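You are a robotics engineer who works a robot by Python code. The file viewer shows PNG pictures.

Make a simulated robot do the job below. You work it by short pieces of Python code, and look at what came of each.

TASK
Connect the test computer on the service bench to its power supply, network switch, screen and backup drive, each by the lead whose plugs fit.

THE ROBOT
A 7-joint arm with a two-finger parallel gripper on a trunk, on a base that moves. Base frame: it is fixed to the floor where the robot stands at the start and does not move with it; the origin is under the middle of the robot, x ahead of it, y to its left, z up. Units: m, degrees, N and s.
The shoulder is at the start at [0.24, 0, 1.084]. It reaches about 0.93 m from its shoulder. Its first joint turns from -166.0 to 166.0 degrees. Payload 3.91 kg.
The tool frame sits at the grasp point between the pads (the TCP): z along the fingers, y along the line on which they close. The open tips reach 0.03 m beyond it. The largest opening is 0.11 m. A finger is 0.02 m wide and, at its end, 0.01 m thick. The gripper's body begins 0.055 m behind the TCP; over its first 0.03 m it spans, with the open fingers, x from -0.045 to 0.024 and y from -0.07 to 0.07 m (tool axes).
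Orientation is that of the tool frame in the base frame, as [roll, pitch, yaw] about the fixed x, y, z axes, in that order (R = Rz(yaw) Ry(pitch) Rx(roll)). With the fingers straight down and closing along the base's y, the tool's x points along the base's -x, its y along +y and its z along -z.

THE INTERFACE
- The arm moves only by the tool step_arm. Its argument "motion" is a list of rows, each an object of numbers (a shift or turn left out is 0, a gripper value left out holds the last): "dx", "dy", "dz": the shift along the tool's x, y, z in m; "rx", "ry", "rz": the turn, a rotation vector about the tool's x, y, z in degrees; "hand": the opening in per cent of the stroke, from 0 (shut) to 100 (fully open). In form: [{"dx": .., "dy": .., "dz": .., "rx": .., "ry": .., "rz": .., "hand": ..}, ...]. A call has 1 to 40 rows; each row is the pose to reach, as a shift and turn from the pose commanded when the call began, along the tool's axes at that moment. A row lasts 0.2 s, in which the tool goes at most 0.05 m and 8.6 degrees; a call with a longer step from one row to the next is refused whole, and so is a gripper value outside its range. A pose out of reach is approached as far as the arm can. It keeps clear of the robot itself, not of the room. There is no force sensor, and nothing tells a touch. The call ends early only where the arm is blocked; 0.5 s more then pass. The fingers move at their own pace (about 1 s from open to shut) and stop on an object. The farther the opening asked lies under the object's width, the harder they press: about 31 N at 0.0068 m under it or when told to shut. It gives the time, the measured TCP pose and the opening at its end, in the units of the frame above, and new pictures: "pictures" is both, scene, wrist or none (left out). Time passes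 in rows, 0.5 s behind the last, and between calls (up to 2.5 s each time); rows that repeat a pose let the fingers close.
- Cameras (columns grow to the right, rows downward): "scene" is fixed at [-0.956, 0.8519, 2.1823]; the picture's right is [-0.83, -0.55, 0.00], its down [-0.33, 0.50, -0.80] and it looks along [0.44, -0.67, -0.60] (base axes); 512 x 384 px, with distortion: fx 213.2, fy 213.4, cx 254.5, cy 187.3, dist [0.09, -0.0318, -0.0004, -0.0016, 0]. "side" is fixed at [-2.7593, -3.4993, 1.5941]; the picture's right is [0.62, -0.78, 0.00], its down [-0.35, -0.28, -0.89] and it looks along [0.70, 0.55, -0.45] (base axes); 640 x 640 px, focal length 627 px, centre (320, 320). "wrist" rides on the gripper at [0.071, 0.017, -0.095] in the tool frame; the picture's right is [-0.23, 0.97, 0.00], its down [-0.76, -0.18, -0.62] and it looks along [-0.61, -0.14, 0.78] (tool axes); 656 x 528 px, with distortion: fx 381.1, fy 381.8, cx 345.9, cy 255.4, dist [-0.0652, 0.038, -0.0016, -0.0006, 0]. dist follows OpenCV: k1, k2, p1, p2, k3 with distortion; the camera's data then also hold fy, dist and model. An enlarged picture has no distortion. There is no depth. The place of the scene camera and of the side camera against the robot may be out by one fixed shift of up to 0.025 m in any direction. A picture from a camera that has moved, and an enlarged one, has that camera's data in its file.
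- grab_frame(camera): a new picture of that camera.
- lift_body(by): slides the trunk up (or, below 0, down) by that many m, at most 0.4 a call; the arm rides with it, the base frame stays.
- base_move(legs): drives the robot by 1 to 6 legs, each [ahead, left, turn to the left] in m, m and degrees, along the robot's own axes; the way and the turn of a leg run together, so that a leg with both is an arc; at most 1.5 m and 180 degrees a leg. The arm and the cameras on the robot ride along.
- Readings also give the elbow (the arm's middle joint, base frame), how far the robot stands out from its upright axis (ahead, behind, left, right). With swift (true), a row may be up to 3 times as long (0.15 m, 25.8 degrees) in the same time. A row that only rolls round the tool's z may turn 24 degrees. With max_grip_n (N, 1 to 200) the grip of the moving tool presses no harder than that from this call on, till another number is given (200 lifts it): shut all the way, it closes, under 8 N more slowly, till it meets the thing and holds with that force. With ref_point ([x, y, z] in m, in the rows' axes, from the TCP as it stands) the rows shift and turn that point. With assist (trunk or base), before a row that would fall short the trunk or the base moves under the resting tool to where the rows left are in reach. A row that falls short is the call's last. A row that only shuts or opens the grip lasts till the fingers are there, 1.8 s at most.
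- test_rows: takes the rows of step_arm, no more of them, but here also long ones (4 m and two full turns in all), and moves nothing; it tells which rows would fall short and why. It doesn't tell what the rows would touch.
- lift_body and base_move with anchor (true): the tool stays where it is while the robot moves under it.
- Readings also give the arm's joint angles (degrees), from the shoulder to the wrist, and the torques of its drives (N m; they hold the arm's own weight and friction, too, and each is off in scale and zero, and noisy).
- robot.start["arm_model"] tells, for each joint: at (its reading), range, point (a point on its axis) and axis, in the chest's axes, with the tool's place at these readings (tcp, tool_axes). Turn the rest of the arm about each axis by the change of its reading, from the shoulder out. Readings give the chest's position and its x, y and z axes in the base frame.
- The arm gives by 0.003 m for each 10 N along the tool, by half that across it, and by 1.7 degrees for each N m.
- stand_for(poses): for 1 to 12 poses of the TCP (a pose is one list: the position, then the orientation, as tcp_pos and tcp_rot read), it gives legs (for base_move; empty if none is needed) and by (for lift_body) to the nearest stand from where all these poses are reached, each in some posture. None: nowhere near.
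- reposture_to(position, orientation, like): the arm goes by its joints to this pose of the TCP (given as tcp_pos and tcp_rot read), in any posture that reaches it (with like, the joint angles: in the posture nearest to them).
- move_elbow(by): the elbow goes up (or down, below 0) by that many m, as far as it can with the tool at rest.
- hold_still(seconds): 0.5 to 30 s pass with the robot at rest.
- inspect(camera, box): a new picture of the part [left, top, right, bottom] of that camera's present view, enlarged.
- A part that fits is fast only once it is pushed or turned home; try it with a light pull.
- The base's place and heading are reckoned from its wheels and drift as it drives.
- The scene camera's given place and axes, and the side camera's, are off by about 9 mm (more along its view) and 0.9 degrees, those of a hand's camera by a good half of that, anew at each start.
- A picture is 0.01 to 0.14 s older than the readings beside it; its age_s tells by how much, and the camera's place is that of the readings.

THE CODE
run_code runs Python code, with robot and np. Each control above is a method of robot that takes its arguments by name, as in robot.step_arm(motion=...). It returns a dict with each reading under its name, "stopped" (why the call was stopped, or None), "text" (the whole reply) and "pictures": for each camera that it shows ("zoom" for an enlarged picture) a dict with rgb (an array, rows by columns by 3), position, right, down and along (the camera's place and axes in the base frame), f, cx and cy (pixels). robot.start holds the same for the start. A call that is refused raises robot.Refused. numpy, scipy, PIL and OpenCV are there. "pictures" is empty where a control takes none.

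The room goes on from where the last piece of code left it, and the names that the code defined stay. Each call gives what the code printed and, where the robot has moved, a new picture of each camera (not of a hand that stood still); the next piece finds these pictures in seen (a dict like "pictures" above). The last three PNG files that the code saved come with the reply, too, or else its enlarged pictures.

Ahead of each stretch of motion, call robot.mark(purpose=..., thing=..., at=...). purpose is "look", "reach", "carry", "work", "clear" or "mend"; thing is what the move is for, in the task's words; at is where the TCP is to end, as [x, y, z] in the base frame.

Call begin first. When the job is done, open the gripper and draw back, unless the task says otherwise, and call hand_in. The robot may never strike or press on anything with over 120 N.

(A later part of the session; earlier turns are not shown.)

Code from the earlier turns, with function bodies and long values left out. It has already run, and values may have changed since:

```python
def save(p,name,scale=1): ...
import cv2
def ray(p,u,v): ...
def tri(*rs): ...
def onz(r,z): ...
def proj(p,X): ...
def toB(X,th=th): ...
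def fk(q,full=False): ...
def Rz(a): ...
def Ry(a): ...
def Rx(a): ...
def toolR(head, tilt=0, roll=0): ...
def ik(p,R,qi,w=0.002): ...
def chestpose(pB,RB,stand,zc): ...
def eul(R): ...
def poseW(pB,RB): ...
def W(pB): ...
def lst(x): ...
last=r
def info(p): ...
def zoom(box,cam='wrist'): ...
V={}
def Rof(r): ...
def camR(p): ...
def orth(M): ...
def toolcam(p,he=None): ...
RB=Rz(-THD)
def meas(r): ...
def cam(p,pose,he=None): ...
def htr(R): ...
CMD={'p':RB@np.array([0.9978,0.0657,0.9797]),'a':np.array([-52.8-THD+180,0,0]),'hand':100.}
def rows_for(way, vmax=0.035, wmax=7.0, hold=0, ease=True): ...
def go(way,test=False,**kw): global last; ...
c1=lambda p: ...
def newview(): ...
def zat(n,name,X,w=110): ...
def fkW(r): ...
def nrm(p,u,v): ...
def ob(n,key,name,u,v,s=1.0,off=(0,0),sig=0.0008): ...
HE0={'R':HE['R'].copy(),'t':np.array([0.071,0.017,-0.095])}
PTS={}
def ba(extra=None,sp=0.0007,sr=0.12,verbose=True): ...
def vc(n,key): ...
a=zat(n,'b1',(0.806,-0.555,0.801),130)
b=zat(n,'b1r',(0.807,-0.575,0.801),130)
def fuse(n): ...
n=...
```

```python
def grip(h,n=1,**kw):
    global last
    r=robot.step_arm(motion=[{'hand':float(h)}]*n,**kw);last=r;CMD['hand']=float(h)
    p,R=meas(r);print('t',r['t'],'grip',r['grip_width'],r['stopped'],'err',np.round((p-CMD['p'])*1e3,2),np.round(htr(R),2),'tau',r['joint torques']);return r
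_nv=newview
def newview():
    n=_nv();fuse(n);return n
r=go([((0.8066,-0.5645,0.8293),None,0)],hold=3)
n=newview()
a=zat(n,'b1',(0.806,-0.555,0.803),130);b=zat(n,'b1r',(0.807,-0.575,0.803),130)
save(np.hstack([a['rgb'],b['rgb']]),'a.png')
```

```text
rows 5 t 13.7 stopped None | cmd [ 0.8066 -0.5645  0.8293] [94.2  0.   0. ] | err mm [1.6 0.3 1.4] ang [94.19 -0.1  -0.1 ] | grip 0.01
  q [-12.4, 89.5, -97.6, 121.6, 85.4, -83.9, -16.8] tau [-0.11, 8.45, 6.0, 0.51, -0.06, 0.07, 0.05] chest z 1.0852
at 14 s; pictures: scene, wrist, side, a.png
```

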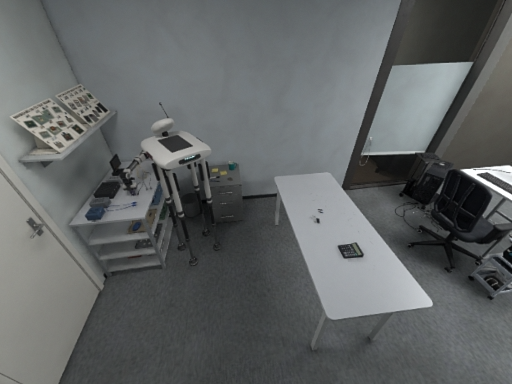

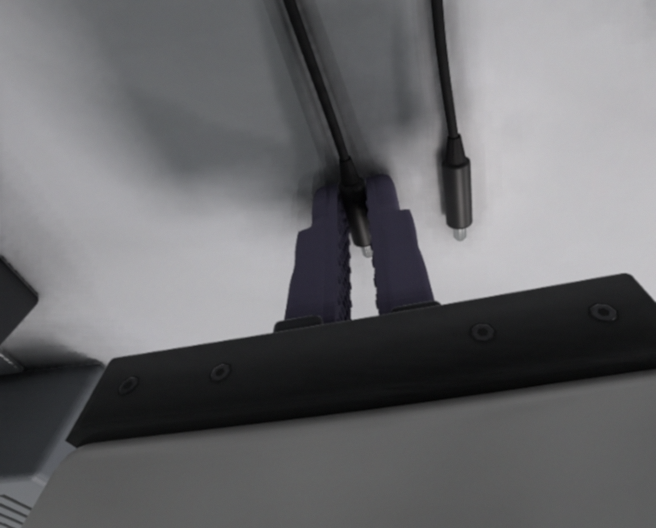

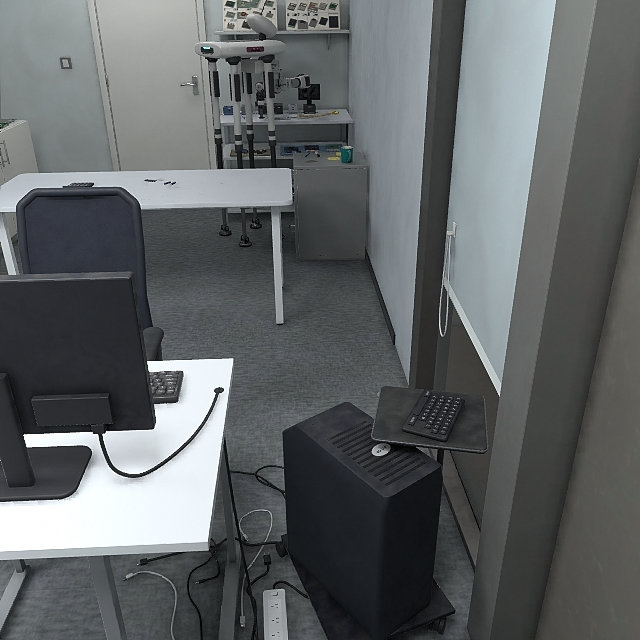

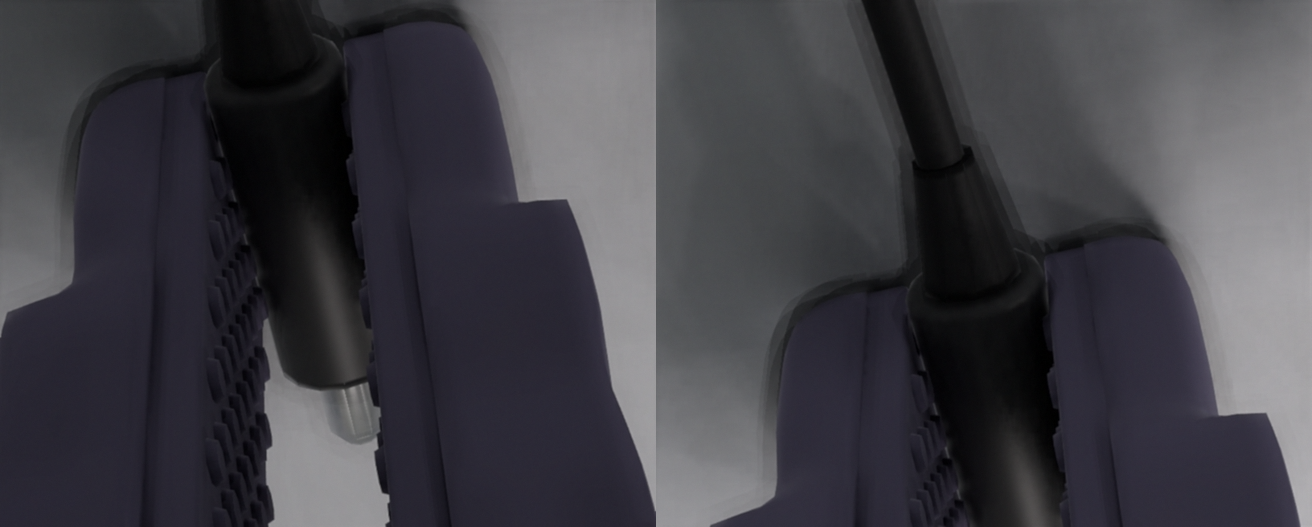

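```python
V[4]['b2']=zat(4,'b2',(0.766,-0.564,0.801),150);V[4]['cc']=zoom([0,250,110,338])
robot.mark(purpose='carry',thing='power lead plug to the computer 12V DC port',at=lst(W((0.957,-0.562,0.859))))
r=go([((0.815,-0.5645,0.852),(85,0,0),0),((0.875,-0.564,0.863),(30,0,0),0),((0.920,-0.5625,0.8593),(1,0,0),0)],hold=1)
n=newview()
a=zat(n,'tip',(0.955,-0.562,0.8335),130);b=zat(n,'port',(0.9757,-0.562,0.8335),110)
save(np.hstack([a['rgb'],b['rgb']]),'a.png')
save(np.hstack([V[4]['b2']['rgb'],V[4]['cc']['rgb']]),'b.png')
```

```text
rows 18 t 17.6 stopped None | cmd [ 0.92   -0.5625  0.8593] [1. 0. 0.] | err mm [-0.01  1.08 -0.3 ] ang [ 1.29  0.5  -0.1 ] | grip 0.01
  q [-20.1, 90.2, -93.5, 99.6, 89.1, -86.3, 61.6] tau [-0.34, 10.49, 7.29, 0.78, 0.1, -0.05, 0.04] chest z 1.0873
at 18 s; pictures: scene, wrist, side, a.png, b.png
```

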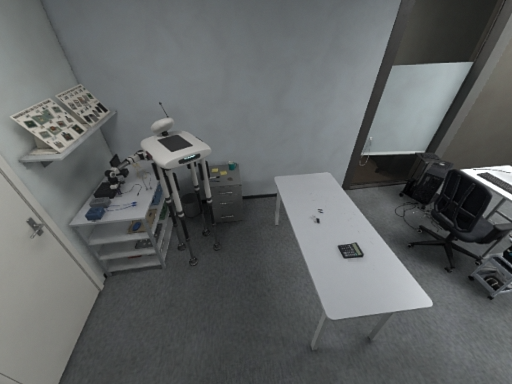

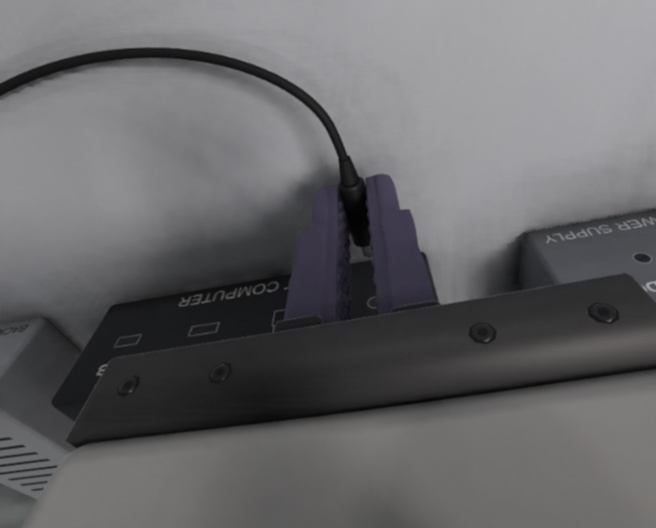

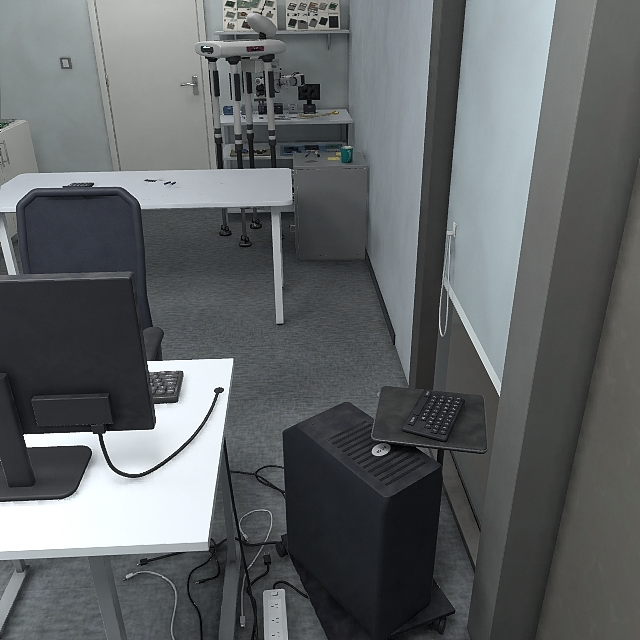

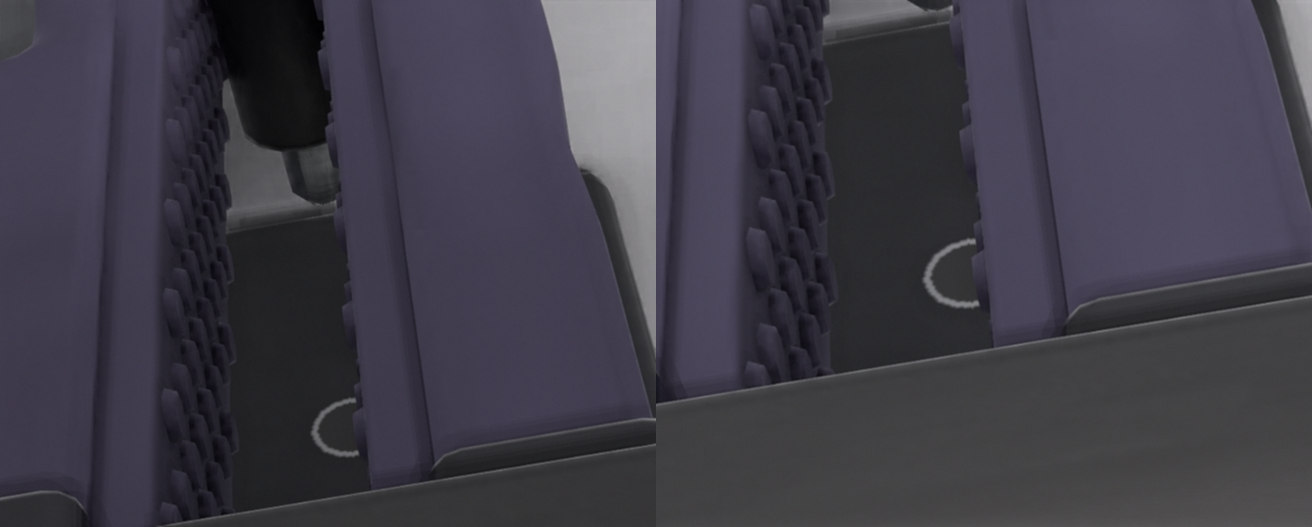

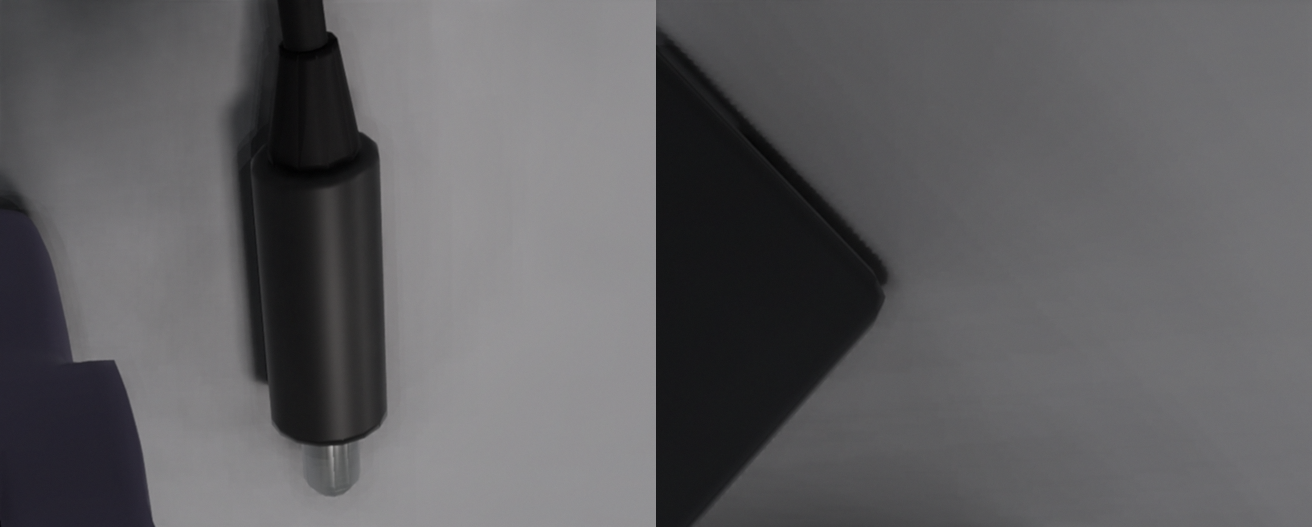

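```python
V[5]['usb']=zoom([80,295,190,383]);V[5]['vid']=zoom([165,270,275,358]);V[5]['ps']=zoom([546,205,656,293])
V[5]['b1']=zoom([294,174,424,278])
print(info(V[4]['b1']),info(V[5]['b1']))
def br(p,g=0.6): return (255*(p['rgb']/255.)**g).astype(np.uint8)
save(np.hstack([br(V[5]['usb']),br(V[5]['vid'])]),'a.png',1.3)
save(np.hstack([br(V[1]['usb']),br(V[1]['vid'])]),'b.png',1.3)
save(np.hstack([br(V[1]['ps']),br(V[5]['ps'])]),'c.png',1.3)
```

```text
{'position': array([1.0158, 0.043 , 0.9245]), 'right': array([-0.8457, -0.5337, -0.0012]), 'down': array([-0.4189,  0.6623,  0.6211]), 'along': array([-0.3307,  0.5258, -0.7837]), 'f': 1912.9, 'cx': 246.3, 'cy': 431.6, 'age_s': 0.089, 'rgb': (527, 656, 3)} {'position': array([0.9976, 0.1453, 0.9535]), 'right': array([-0.4879,  0.8729,  0.0007]), 'down': array([0.6778, 0.3783, 0.6305]), 'along': array([ 0.5501,  0.3081, -0.7762]), 'f': 1914.1, 'cx': 261.3, 'cy': 411.6, 'age_s': 0.105, 'rgb': (527, 656, 3)}
at 18 s; pictures: a.png, b.png, c.png
```

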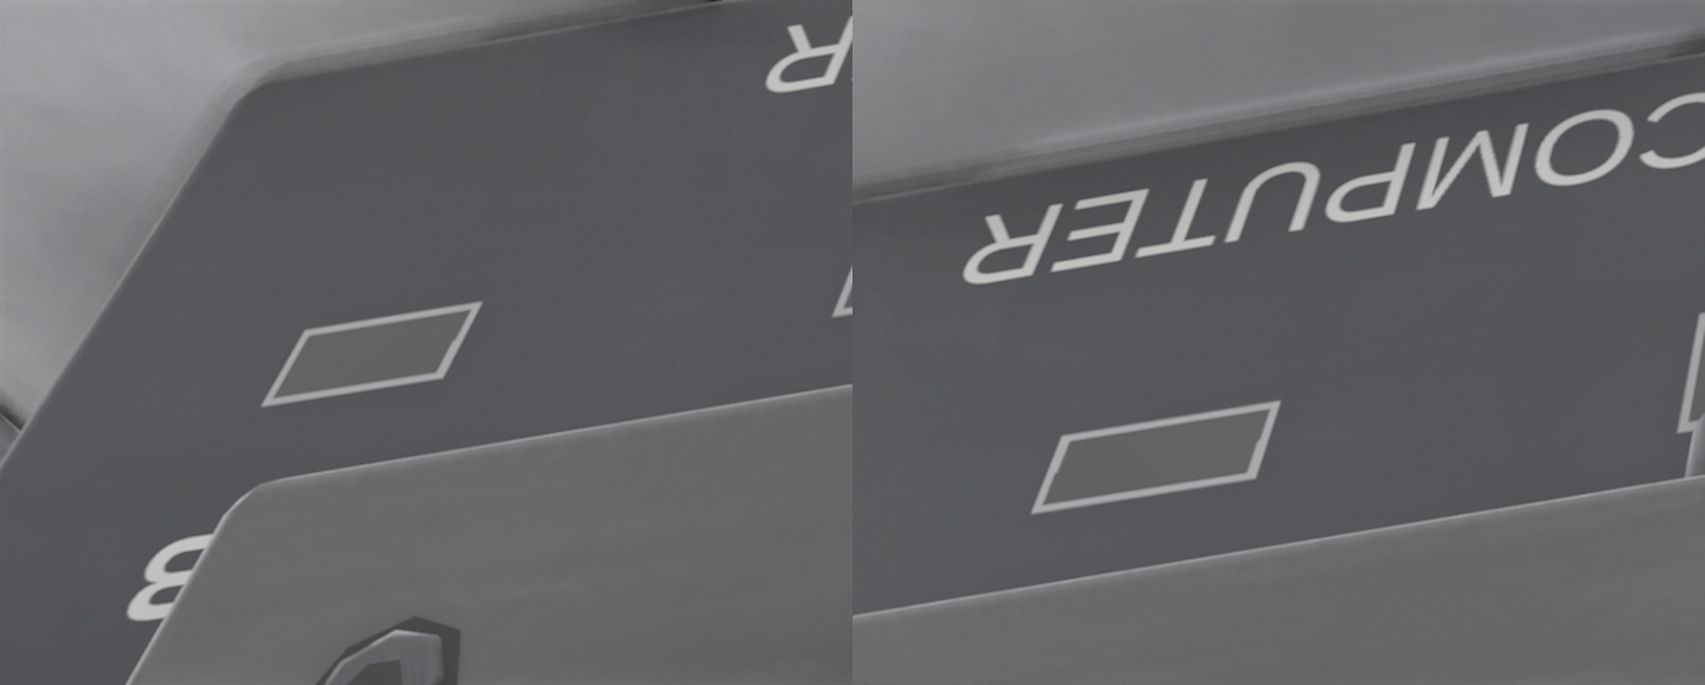

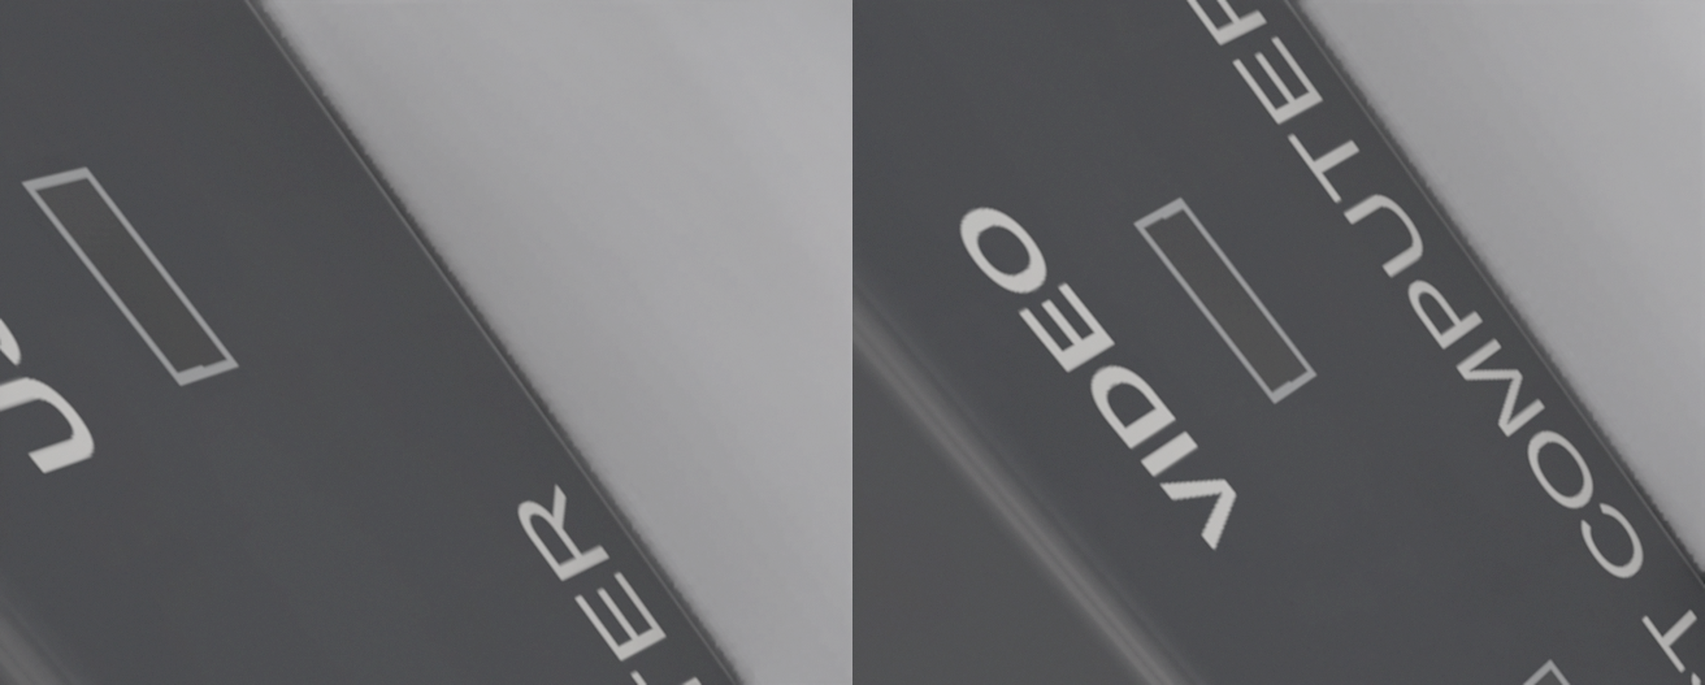

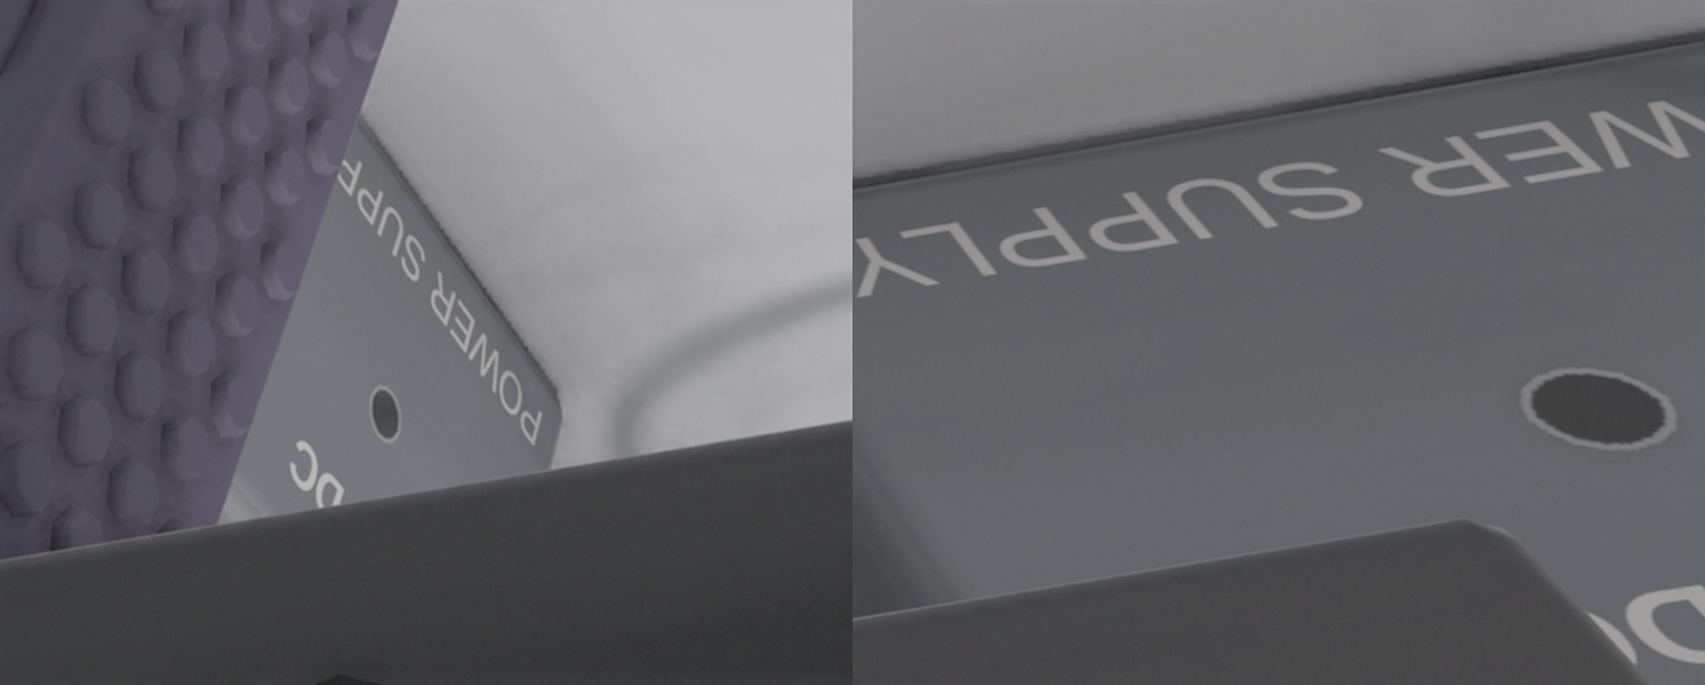

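```python
O2=(656*1.3,0)
for nm,a,b in [('uBL',(482,301),(239,366)),('uBR',(304,330),(87,167)),('uTR',(261,407),(22,183)),('uTL',(443,379),(180,386))]:
    ob(5,'usb',nm,*a,1.3,sig=0.0006);ob(1,'usb',nm,*b,1.3,sig=0.0006)
for nm,a,b in [('vBL',(1281,401),(1316,375)),('vBR',(1062,435),(1182,198)),('vTR',(1031,514),(1134,222)),('vTL',(1257,479),(1274,404))]:
    ob(5,'vid',nm,*a,1.3,O2,sig=0.0006);ob(1,'vid',nm,*b,1.3,O2,sig=0.0006)
ob(1,'ps','ps',385,414,1.3,sig=0.0005);ob(5,'ps','ps',1599,409,1.3,O2,sig=0.0005)
ob(5,'port','cDC',969,273,off=(656,0),sig=0.001)
ob(4,'b2','b2tip',332,497,sig=0.001);ob(4,'b2','b2rl',279,45);ob(4,'b2','b2rr',336,33);ob(4,'cc','ccorner',886,294,off=(656,0),sig=0.002)
def extra(X):
    e=[(X['b1rl'][2]-X['b1rr'][2])/0.0005,(X['b2rl'][2]-X['b2rr'][2])/0.0005,(X['b1tip'][2]-X['b2tip'][2])/0.001,(X['b1rl'][2]-X['b2rl'][2])/0.001,(X['b1rl'][2]-X['b1tip'][2])/0.002]
    return e
ba(extra=extra)
for n in V: print(n,np.round((np.array(V[n]['srcs'])-V[n]['fit'][0])*1e3,1).tolist())
```

```text
he [ 0.0795  0.0133 -0.1072] [0.0448 0.1087 0.4147 0.2809 0.4137] sd [0.9013 0.6537 0.9941 0.2152 0.2301 0.2258] cost 8.741729241733506 nobs 52
 view 1 [ 0.04  0.38 -0.25 -0.02  0.03  0.01]
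 view 2 [-0.13 -0.71  0.5   0.02 -0.04 -0.01]
 view 3 [ 0.48  0.2   0.18  0.    0.02 -0.05]
 view 4 [-0.3  -0.21 -0.51 -0.02  0.    0.  ]
 view 5 [-0.09  0.34  0.08  0.02 -0.    0.02]
  b1rl [ 0.8101 -0.5853  0.8048] [0.45 0.86 1.99] 0.5
  b1rr [ 0.8058 -0.5859  0.8048] [0.44 0.88 2.04] 0.5
  b1tip [ 0.805  -0.5383  0.8055] [0.48 1.16 1.84] 0.5
  b2rl [ 0.7706 -0.5883  0.8045] [0.5  0.86 1.87] 0.9
  b2rr [ 0.7661 -0.5885  0.8046] [0.53 0.86 1.87] 0.6
  b2tip [ 0.7654 -0.5411  0.8057] [0.55 1.16 1.79] 0.5
  cDC [ 0.9747 -0.5632  0.8354] [1.2  0.73 1.33] 0.2
  ccorner [ 0.9768 -0.5343  0.8003] [2.12 1.52 2.24] 0.9
  g1 [ 0.6986 -0.6134  0.8109] [0.86 0.91 1.68] 0.4
  ps [ 0.9728 -0.4392  0.8365] [2.72 2.62 2.53] 0.2
  t1 [ 0.975  -0.549   0.8499] [1.47 0.94 1.48] 0.1
  t2 [ 0.9766 -0.5564  0.8487] [1.47 0.9  1.48] 0.5
  uBL [ 0.9764 -0.6934  0.8312] [1.05 0.95 1.48] 0.1
  uBR [ 0.9765 -0.7079  0.8312] [1.09 0.99 1.52] 0.0
  uTL [ 0.9765 -0.6933  0.8382] [1.04 0.95 1.46] 0.0
  uTR [ 0.9766 -0.7079  0.8381] [1.09 0.99 1.49] 0.1
  vBL [ 0.976  -0.6465  0.8314] [0.98 0.84 1.38] 0.0
  vBR [ 0.976  -0.6629  0.8314] [0.99 0.88 1.41] 0.1
  vTL [ 0.9761 -0.6464  0.8382] [0.98 0.84 1.36] 0.0
  vTR [ 0.9762 -0.6631  0.8382] [0.99 0.88 1.39] 0.3
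1 [[-0.9, -0.8, 0.2], [0.9, -1.1, 0.6], [-0.1, 0.8, -0.1], [-0.0, -1.2, 0.6]]
2 [[-0.5, -0.3, -0.9], [1.0, 0.3, 1.0], [-0.2, 2.1, -1.6], [-0.7, -0.1, 2.0]]
3 [[-0.3, -0.4, 0.5], [-0.6, -0.3, 0.1], [-0.5, 0.1, -1.1], [-0.5, -0.9, -0.1]]
4 [[1.3, -0.0, 0.9], [0.9, 0.1, 1.1], [-1.4, 0.5, -0.5], [-0.3, -0.3, -0.5]]
5 [[-0.2, -0.0, -0.3], [1.2, -0.1, 0.0], [-0.7, -0.8, -0.0], [-0.2, -1.1, 0.0]]
at 18 s; pictures: none, as the robot has not moved
```

```python
def intool(n,X): p,R=V[n]['fit'];return R.T@(np.array(X)-p)
Xt=onz(ray(vc(4,'b1'),356,444),0.8056);print('tip top',intool(4,Xt))
for uv in [(913,160),(971,146)]: print('rel',intool(4,onz(ray(vc(4,'b1r'),uv[0]-656,uv[1]),0.8046)))
def overlay(p,polys,g=0.6,s=1,col=(255,60,60)):
    im=cv2.resize(br(p,g),None,fx=s,fy=s,interpolation=cv2.INTER_CUBIC)
    for k,P in enumerate(polys):
        c=col
        if isinstance(P,tuple): P,c=P
        uv=(proj(p,np.array(P,float))+0.0)*s
        cv2.polylines(im,[np.round(uv*16).astype(np.int32)],False,c,1,cv2.LINE_AA,4)
    return im
def circ(c,r,ax=0):
    t=np.linspace(0,2*np.pi,40);return np.array(c)+np.c_[0*t,r*np.cos(t),r*np.sin(t)]
def dcmodel(xt,y,z):
    return [circ((xt,y,z),0.0016),circ((xt+0.0015,y,z),0.00275),circ((xt+0.0095,y,z),0.0055),circ((xt+0.0385,y,z),0.0055)]
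m=dcmodel(-0.0253,0.0,0.0252)
save(np.hstack([overlay(toolcam(V[4]['b1']),m,s=1.4),overlay(toolcam(V[5]['b1']),m,s=1.4)]),'a.png')
print('port in tool',intool(5,PTS['cDC']),htr(V[5]['fit'][1]))
d=PTS['ps']-(PTS['uBL']+PTS['uTR'])/2;print(np.degrees(np.arctan2(-d[0],d[1])),d)
d=PTS['cDC']-(PTS['uBL']+PTS['uTR'])/2;print(np.degrees(np.arctan2(-d[0],d[1])),d)
```

```text
tip top [-0.0259 -0.0008  0.0242]
rel [ 0.022  -0.002   0.0253]
rel [0.0221 0.0024 0.0253]
port in tool [-0.0542 -0.003   0.0244] [ 1.2632  0.539  -0.0835]
0.8034847151682862 [-0.0037  0.2614  0.0018]
0.7389203503954089 [-0.0018  0.1374  0.0008]
at 18 s; pictures: a.png
```

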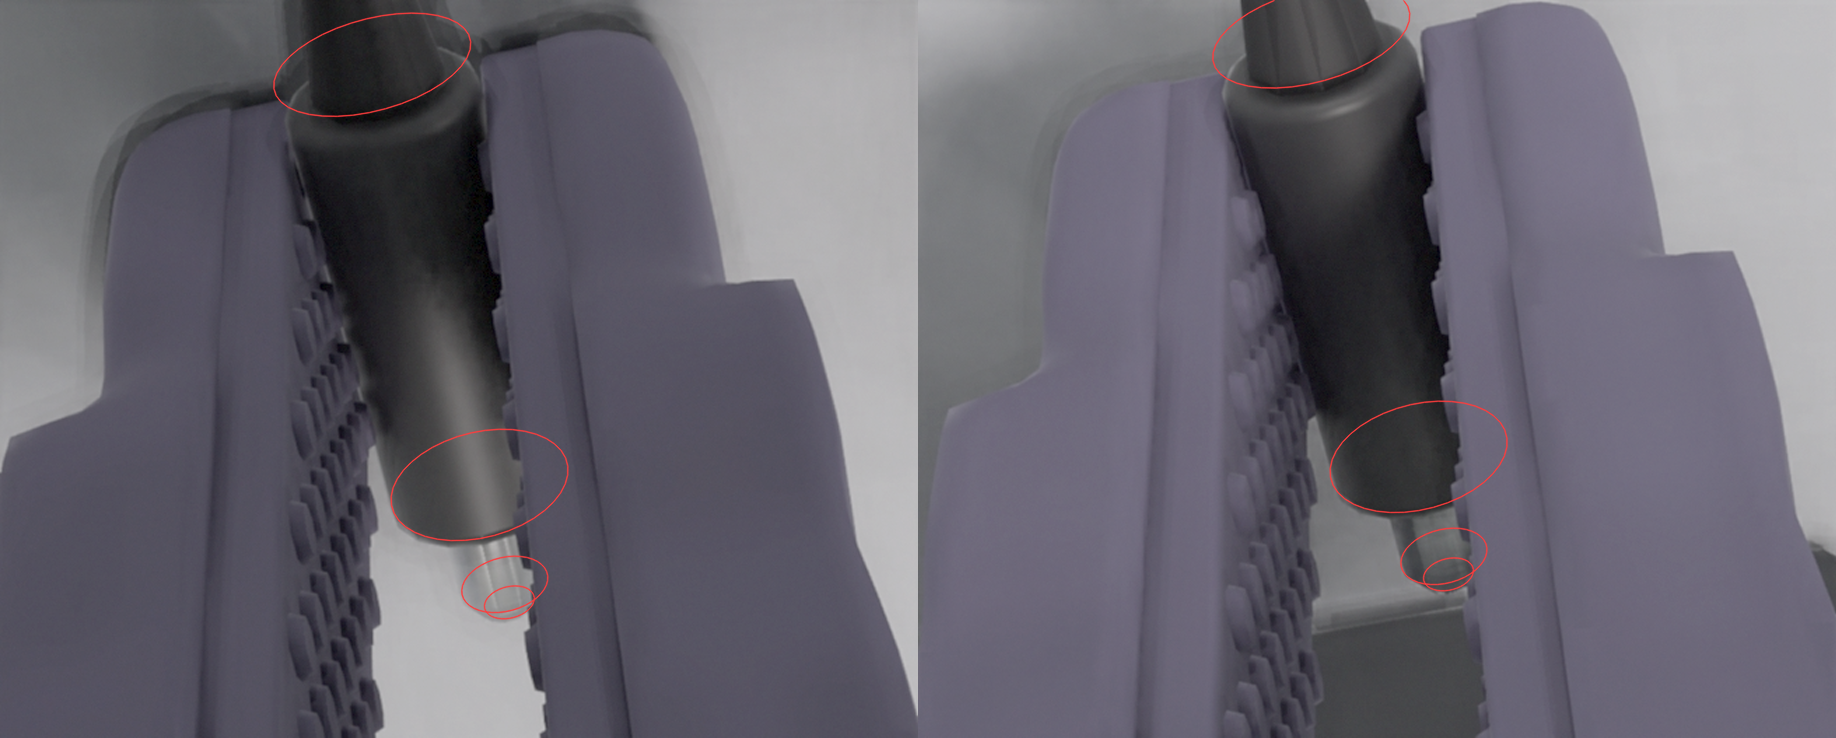

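```python
NH=0.8;NV=np.array([np.cos(np.radians(NH)),np.sin(np.radians(NH)),0])
TIP=np.array([-0.0254,-0.0002,0.0252])
def tipw(n): p,R=V[n]['fit'];return p+R@TIP
d=PTS['cDC']-0.004*NV-tipw(5);print(d)
r=go([(CMD['p']+d*[0.6,1,1],(0.8,0,0),0),(CMD['p']+d,(0.8,0,0),0)],vmax=0.015,hold=1)
n=newview()
V[n]['port']=zoom([310,205,420,293]);V[n]['usb']=zoom([50,260,160,348]);V[n]['vid']=zoom([145,245,255,333])
save(br(V[n]['port']),'a.png',1.5);save(np.hstack([br(V[n]['usb']),br(V[n]['vid'])]),'b.png',1.3)
```

```text
[ 0.0249 -0.0022  0.0011]
rows 4 t 18.6 stopped None | cmd [ 0.9449 -0.5647  0.8604] [0.8 0.  0. ] | err mm [-0.15  1.25  0.68] ang [ 0.79  0.4  -0.1 ] | grip 0.01
  q [-22.2, 89.8, -93.0, 94.1, 89.2, -86.8, 58.5] tau [0.09, 11.44, 6.41, 0.78, 0.13, -0.01, 0.12] chest z 1.0873
at 19 s; pictures: scene, wrist, side, a.png, b.png
```

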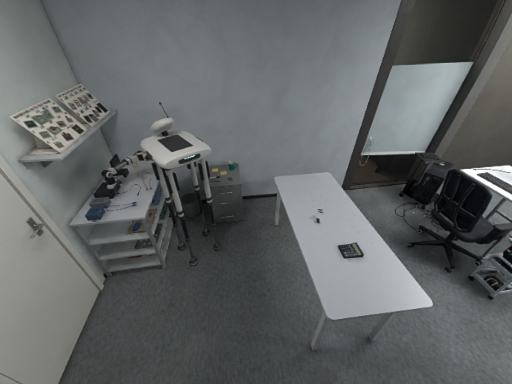

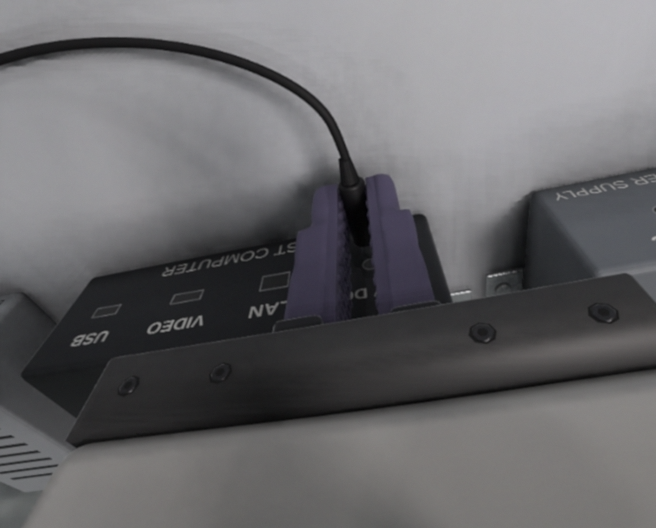

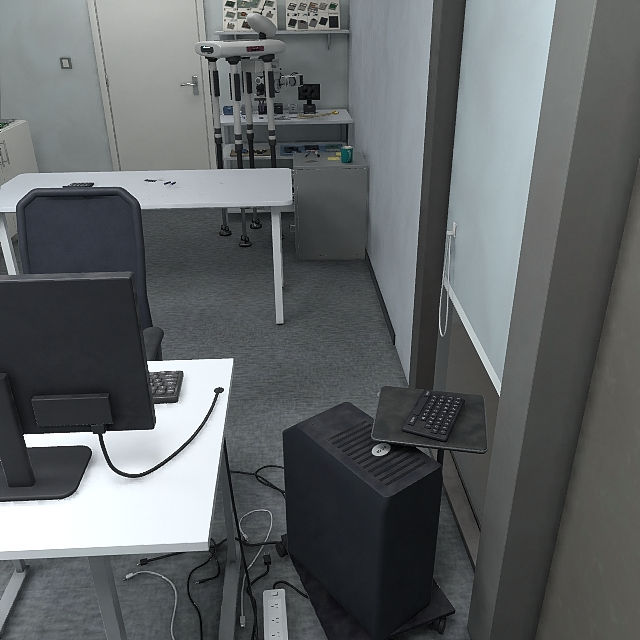

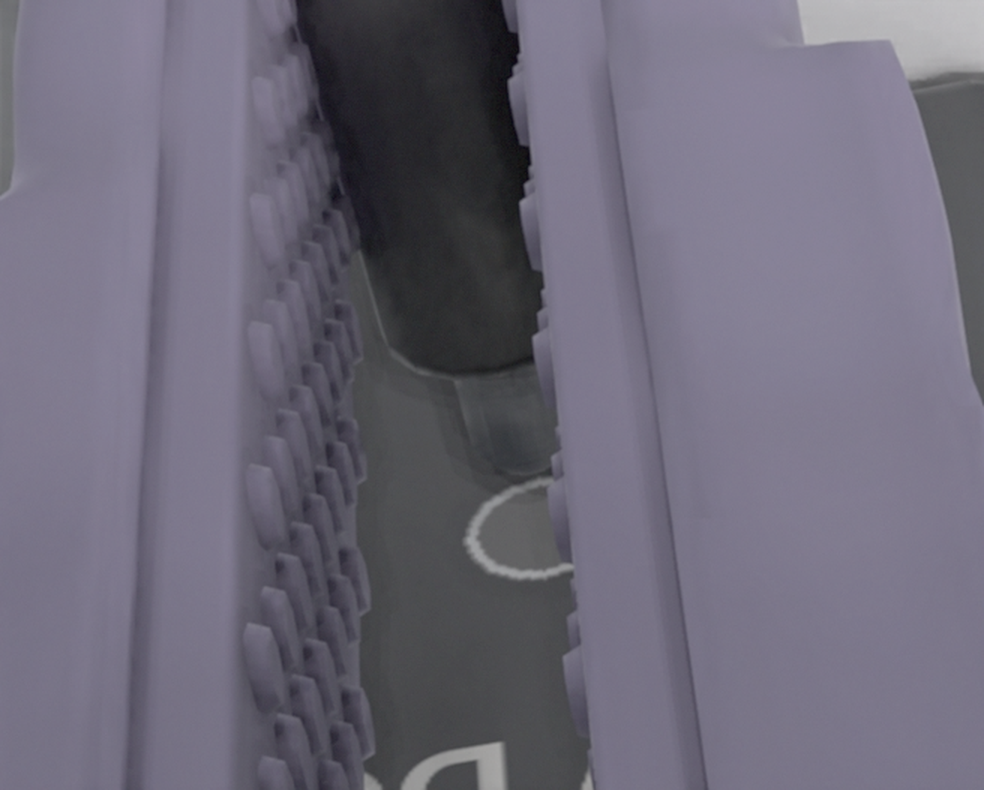

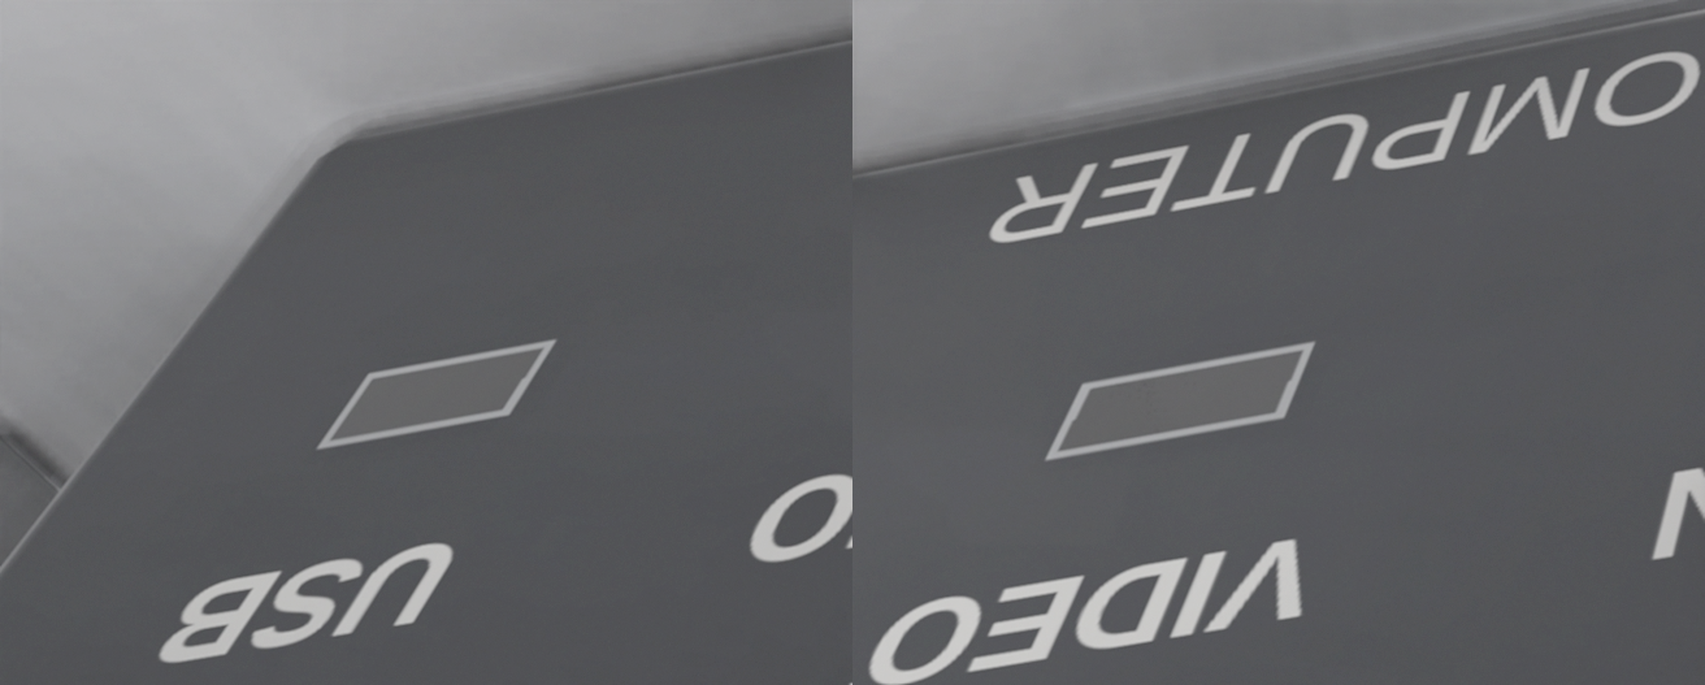

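```python
for nm,a in [('uBL',(556,339)),('uBR',(368,374)),('uTR',(317,450)),('uTL',(510,415))]: ob(6,'usb',nm,*a,1.3,sig=0.0006)
for nm,a in [('vBL',(1315,341)),('vBR',(1082,383)),('vTR',(1045,461)),('vTL',(1284,417))]: ob(6,'vid',nm,*a,1.3,O2,sig=0.0006)
ba(extra=extra,verbose=['cDC'])
print('port in tool',intool(6,PTS['cDC']),htr(V[6]['fit'][1]),'resid',(PTS['cDC']-tipw(6))*1e3)
p,R=V[6]['fit']
m=[(p+M@R.T,(60,255,60)) for M in dcmodel(*TIP)]
ring=circ((0,0,0),0.0037)@Rz(NH).T+PTS['cDC']
ghost=circ((0,0,0),0.00275)@Rz(NH).T+tipw(6)+NV*((PTS['cDC']-tipw(6))@NV)
V[6]['lan']=zoom([220,240,330,328])
save(overlay(vc(6,'port'),m+[ring,(ghost,(80,160,255))],s=1.5),'a.png')
save(np.hstack([br(V[1]['lan']),br(V[6]['lan'])]),'b.png',1.3)
```

```text
he [ 0.0792  0.0132 -0.1071] [0.0907 0.1385 0.3989 0.2988 0.364 ] sd [0.8526 0.6257 0.9402 0.1999 0.223  0.2204] cost 9.741497411174233 nobs 60
 view 1 [ 0.07  0.47 -0.25 -0.01  0.03  0.02]
 view 2 [-0.15 -0.7   0.51  0.02 -0.04 -0.  ]
 view 3 [ 0.44  0.17  0.18  0.    0.02 -0.04]
 view 4 [-0.33 -0.24 -0.51 -0.02  0.    0.01]
 view 5 [-0.23  0.46  0.05 -0.02 -0.    0.03]
 view 6 [ 0.21 -0.17  0.02  0.04 -0.   -0.02]
  cDC [ 0.9745 -0.5631  0.8353] [1.08 0.6  1.26] 0.2
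port in tool [-0.0302 -0.0006  0.0251] [ 0.8432  0.4146 -0.0536] resid [ 4.7834 -0.3777  0.0867]
at 19 s; pictures: a.png, b.png
```

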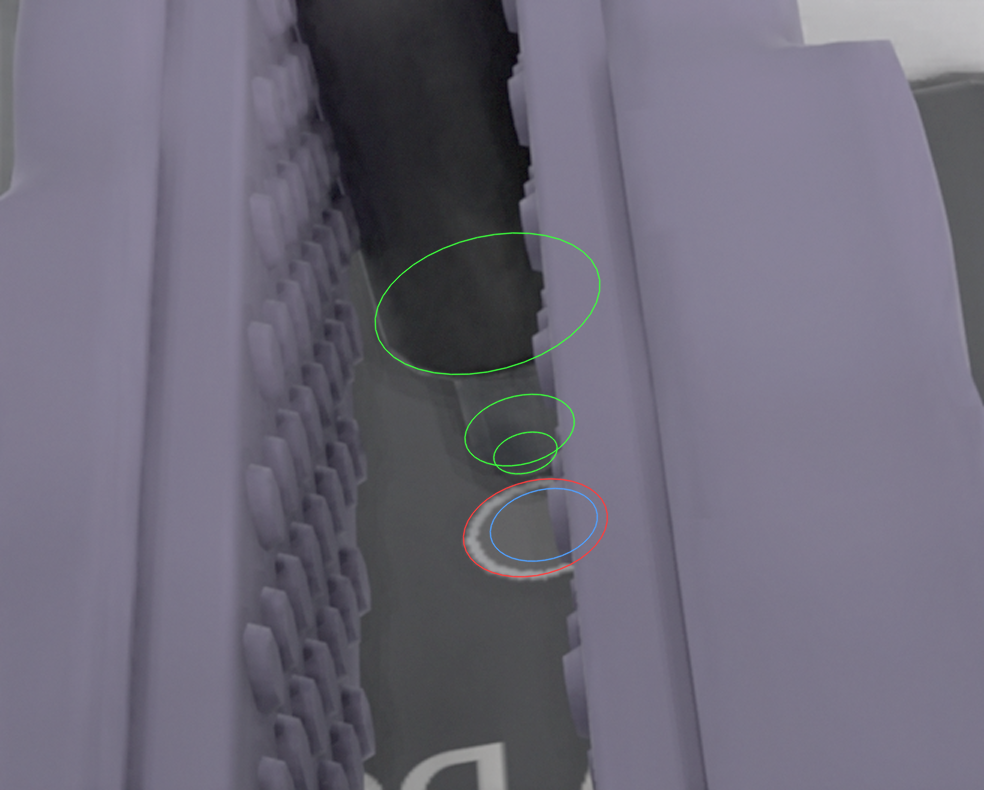

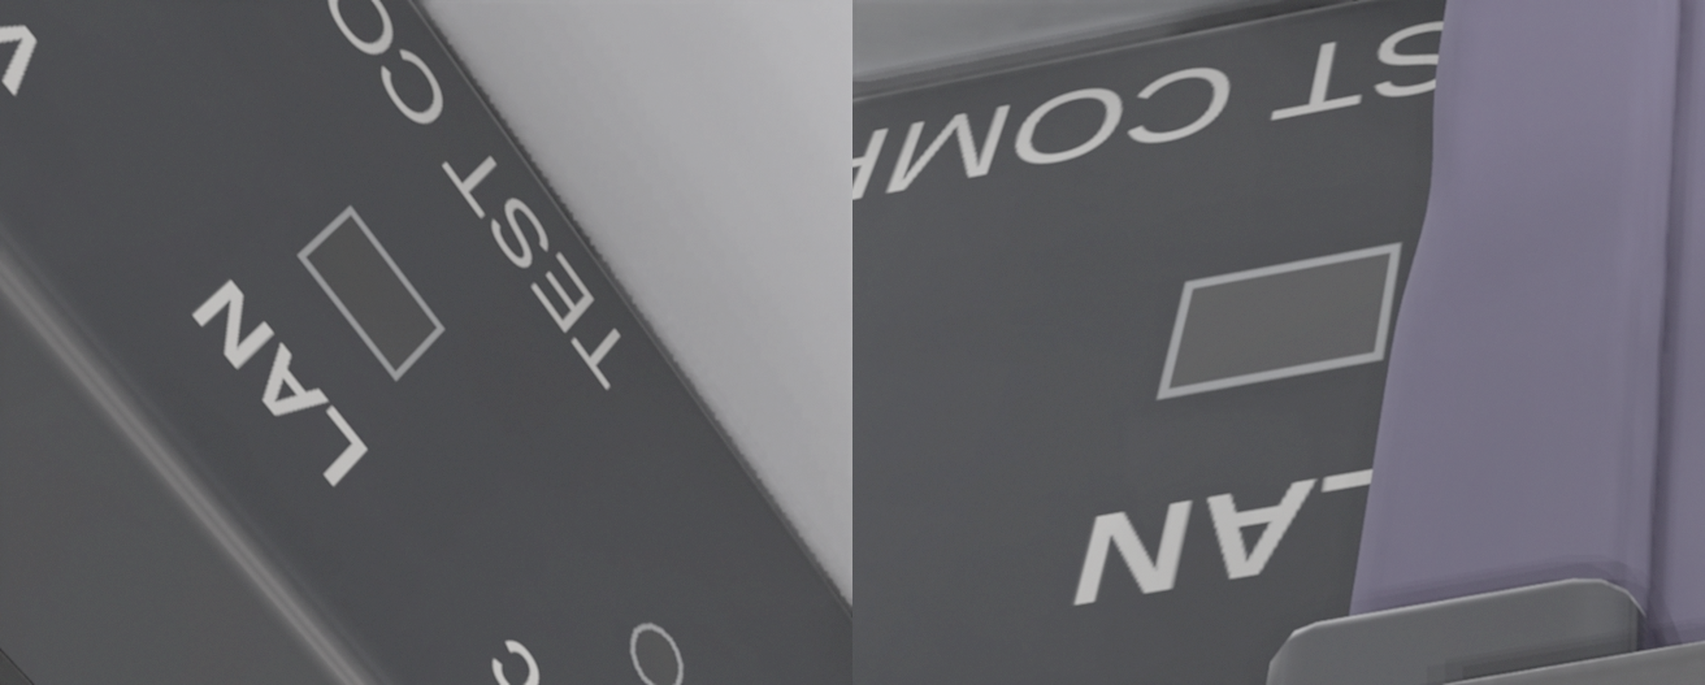

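```python
for nm,a,b in [('lBL',(1402,242),(445,329)),('lBR',(1185,282),(351,205)),('lTR',(1157,400),(297,255)),('lTL',(1384,359),(396,382))]:
    ob(6,'lan',nm,*a,1.3,O2,sig=0.0006);ob(1,'lan',nm,*b,1.3,sig=0.0006)
robot.mark(purpose='work',thing='push the power plug into the computer',at=lst(W(CMD['p']+NV*0.016)))
p0=CMD['p']+[0,-0.0004,0]
r=go([(p0+NV*0.003,None,0),(p0+NV*0.009,None,0)],vmax=0.004)
n=newview()
V[n]['port']=zoom([310,190,420,278]);V[n]['usb']=zoom([50,250,160,338]);V[n]['vid']=zoom([140,235,250,323])
save(br(V[n]['port']),'a.png',1.5);save(np.hstack([br(V[n]['usb']),br(V[n]['vid'])]),'b.png',1.3)
```

```text
rows 4 t 19.8 stopped None | cmd [ 0.9539 -0.565   0.8604] [0.8 0.  0. ] | err mm [-0.48  1.12 -0.82] ang [0.99 0.1  0.1 ] | grip 0.01
  q [-22.8, 89.5, -92.9, 92.0, 89.4, -87.0, 56.9] tau [2.07, 12.05, 7.88, -0.83, -0.71, -0.19, 0.05] chest z 1.0873
at 20 s; pictures: scene, wrist, side, a.png, b.png
```

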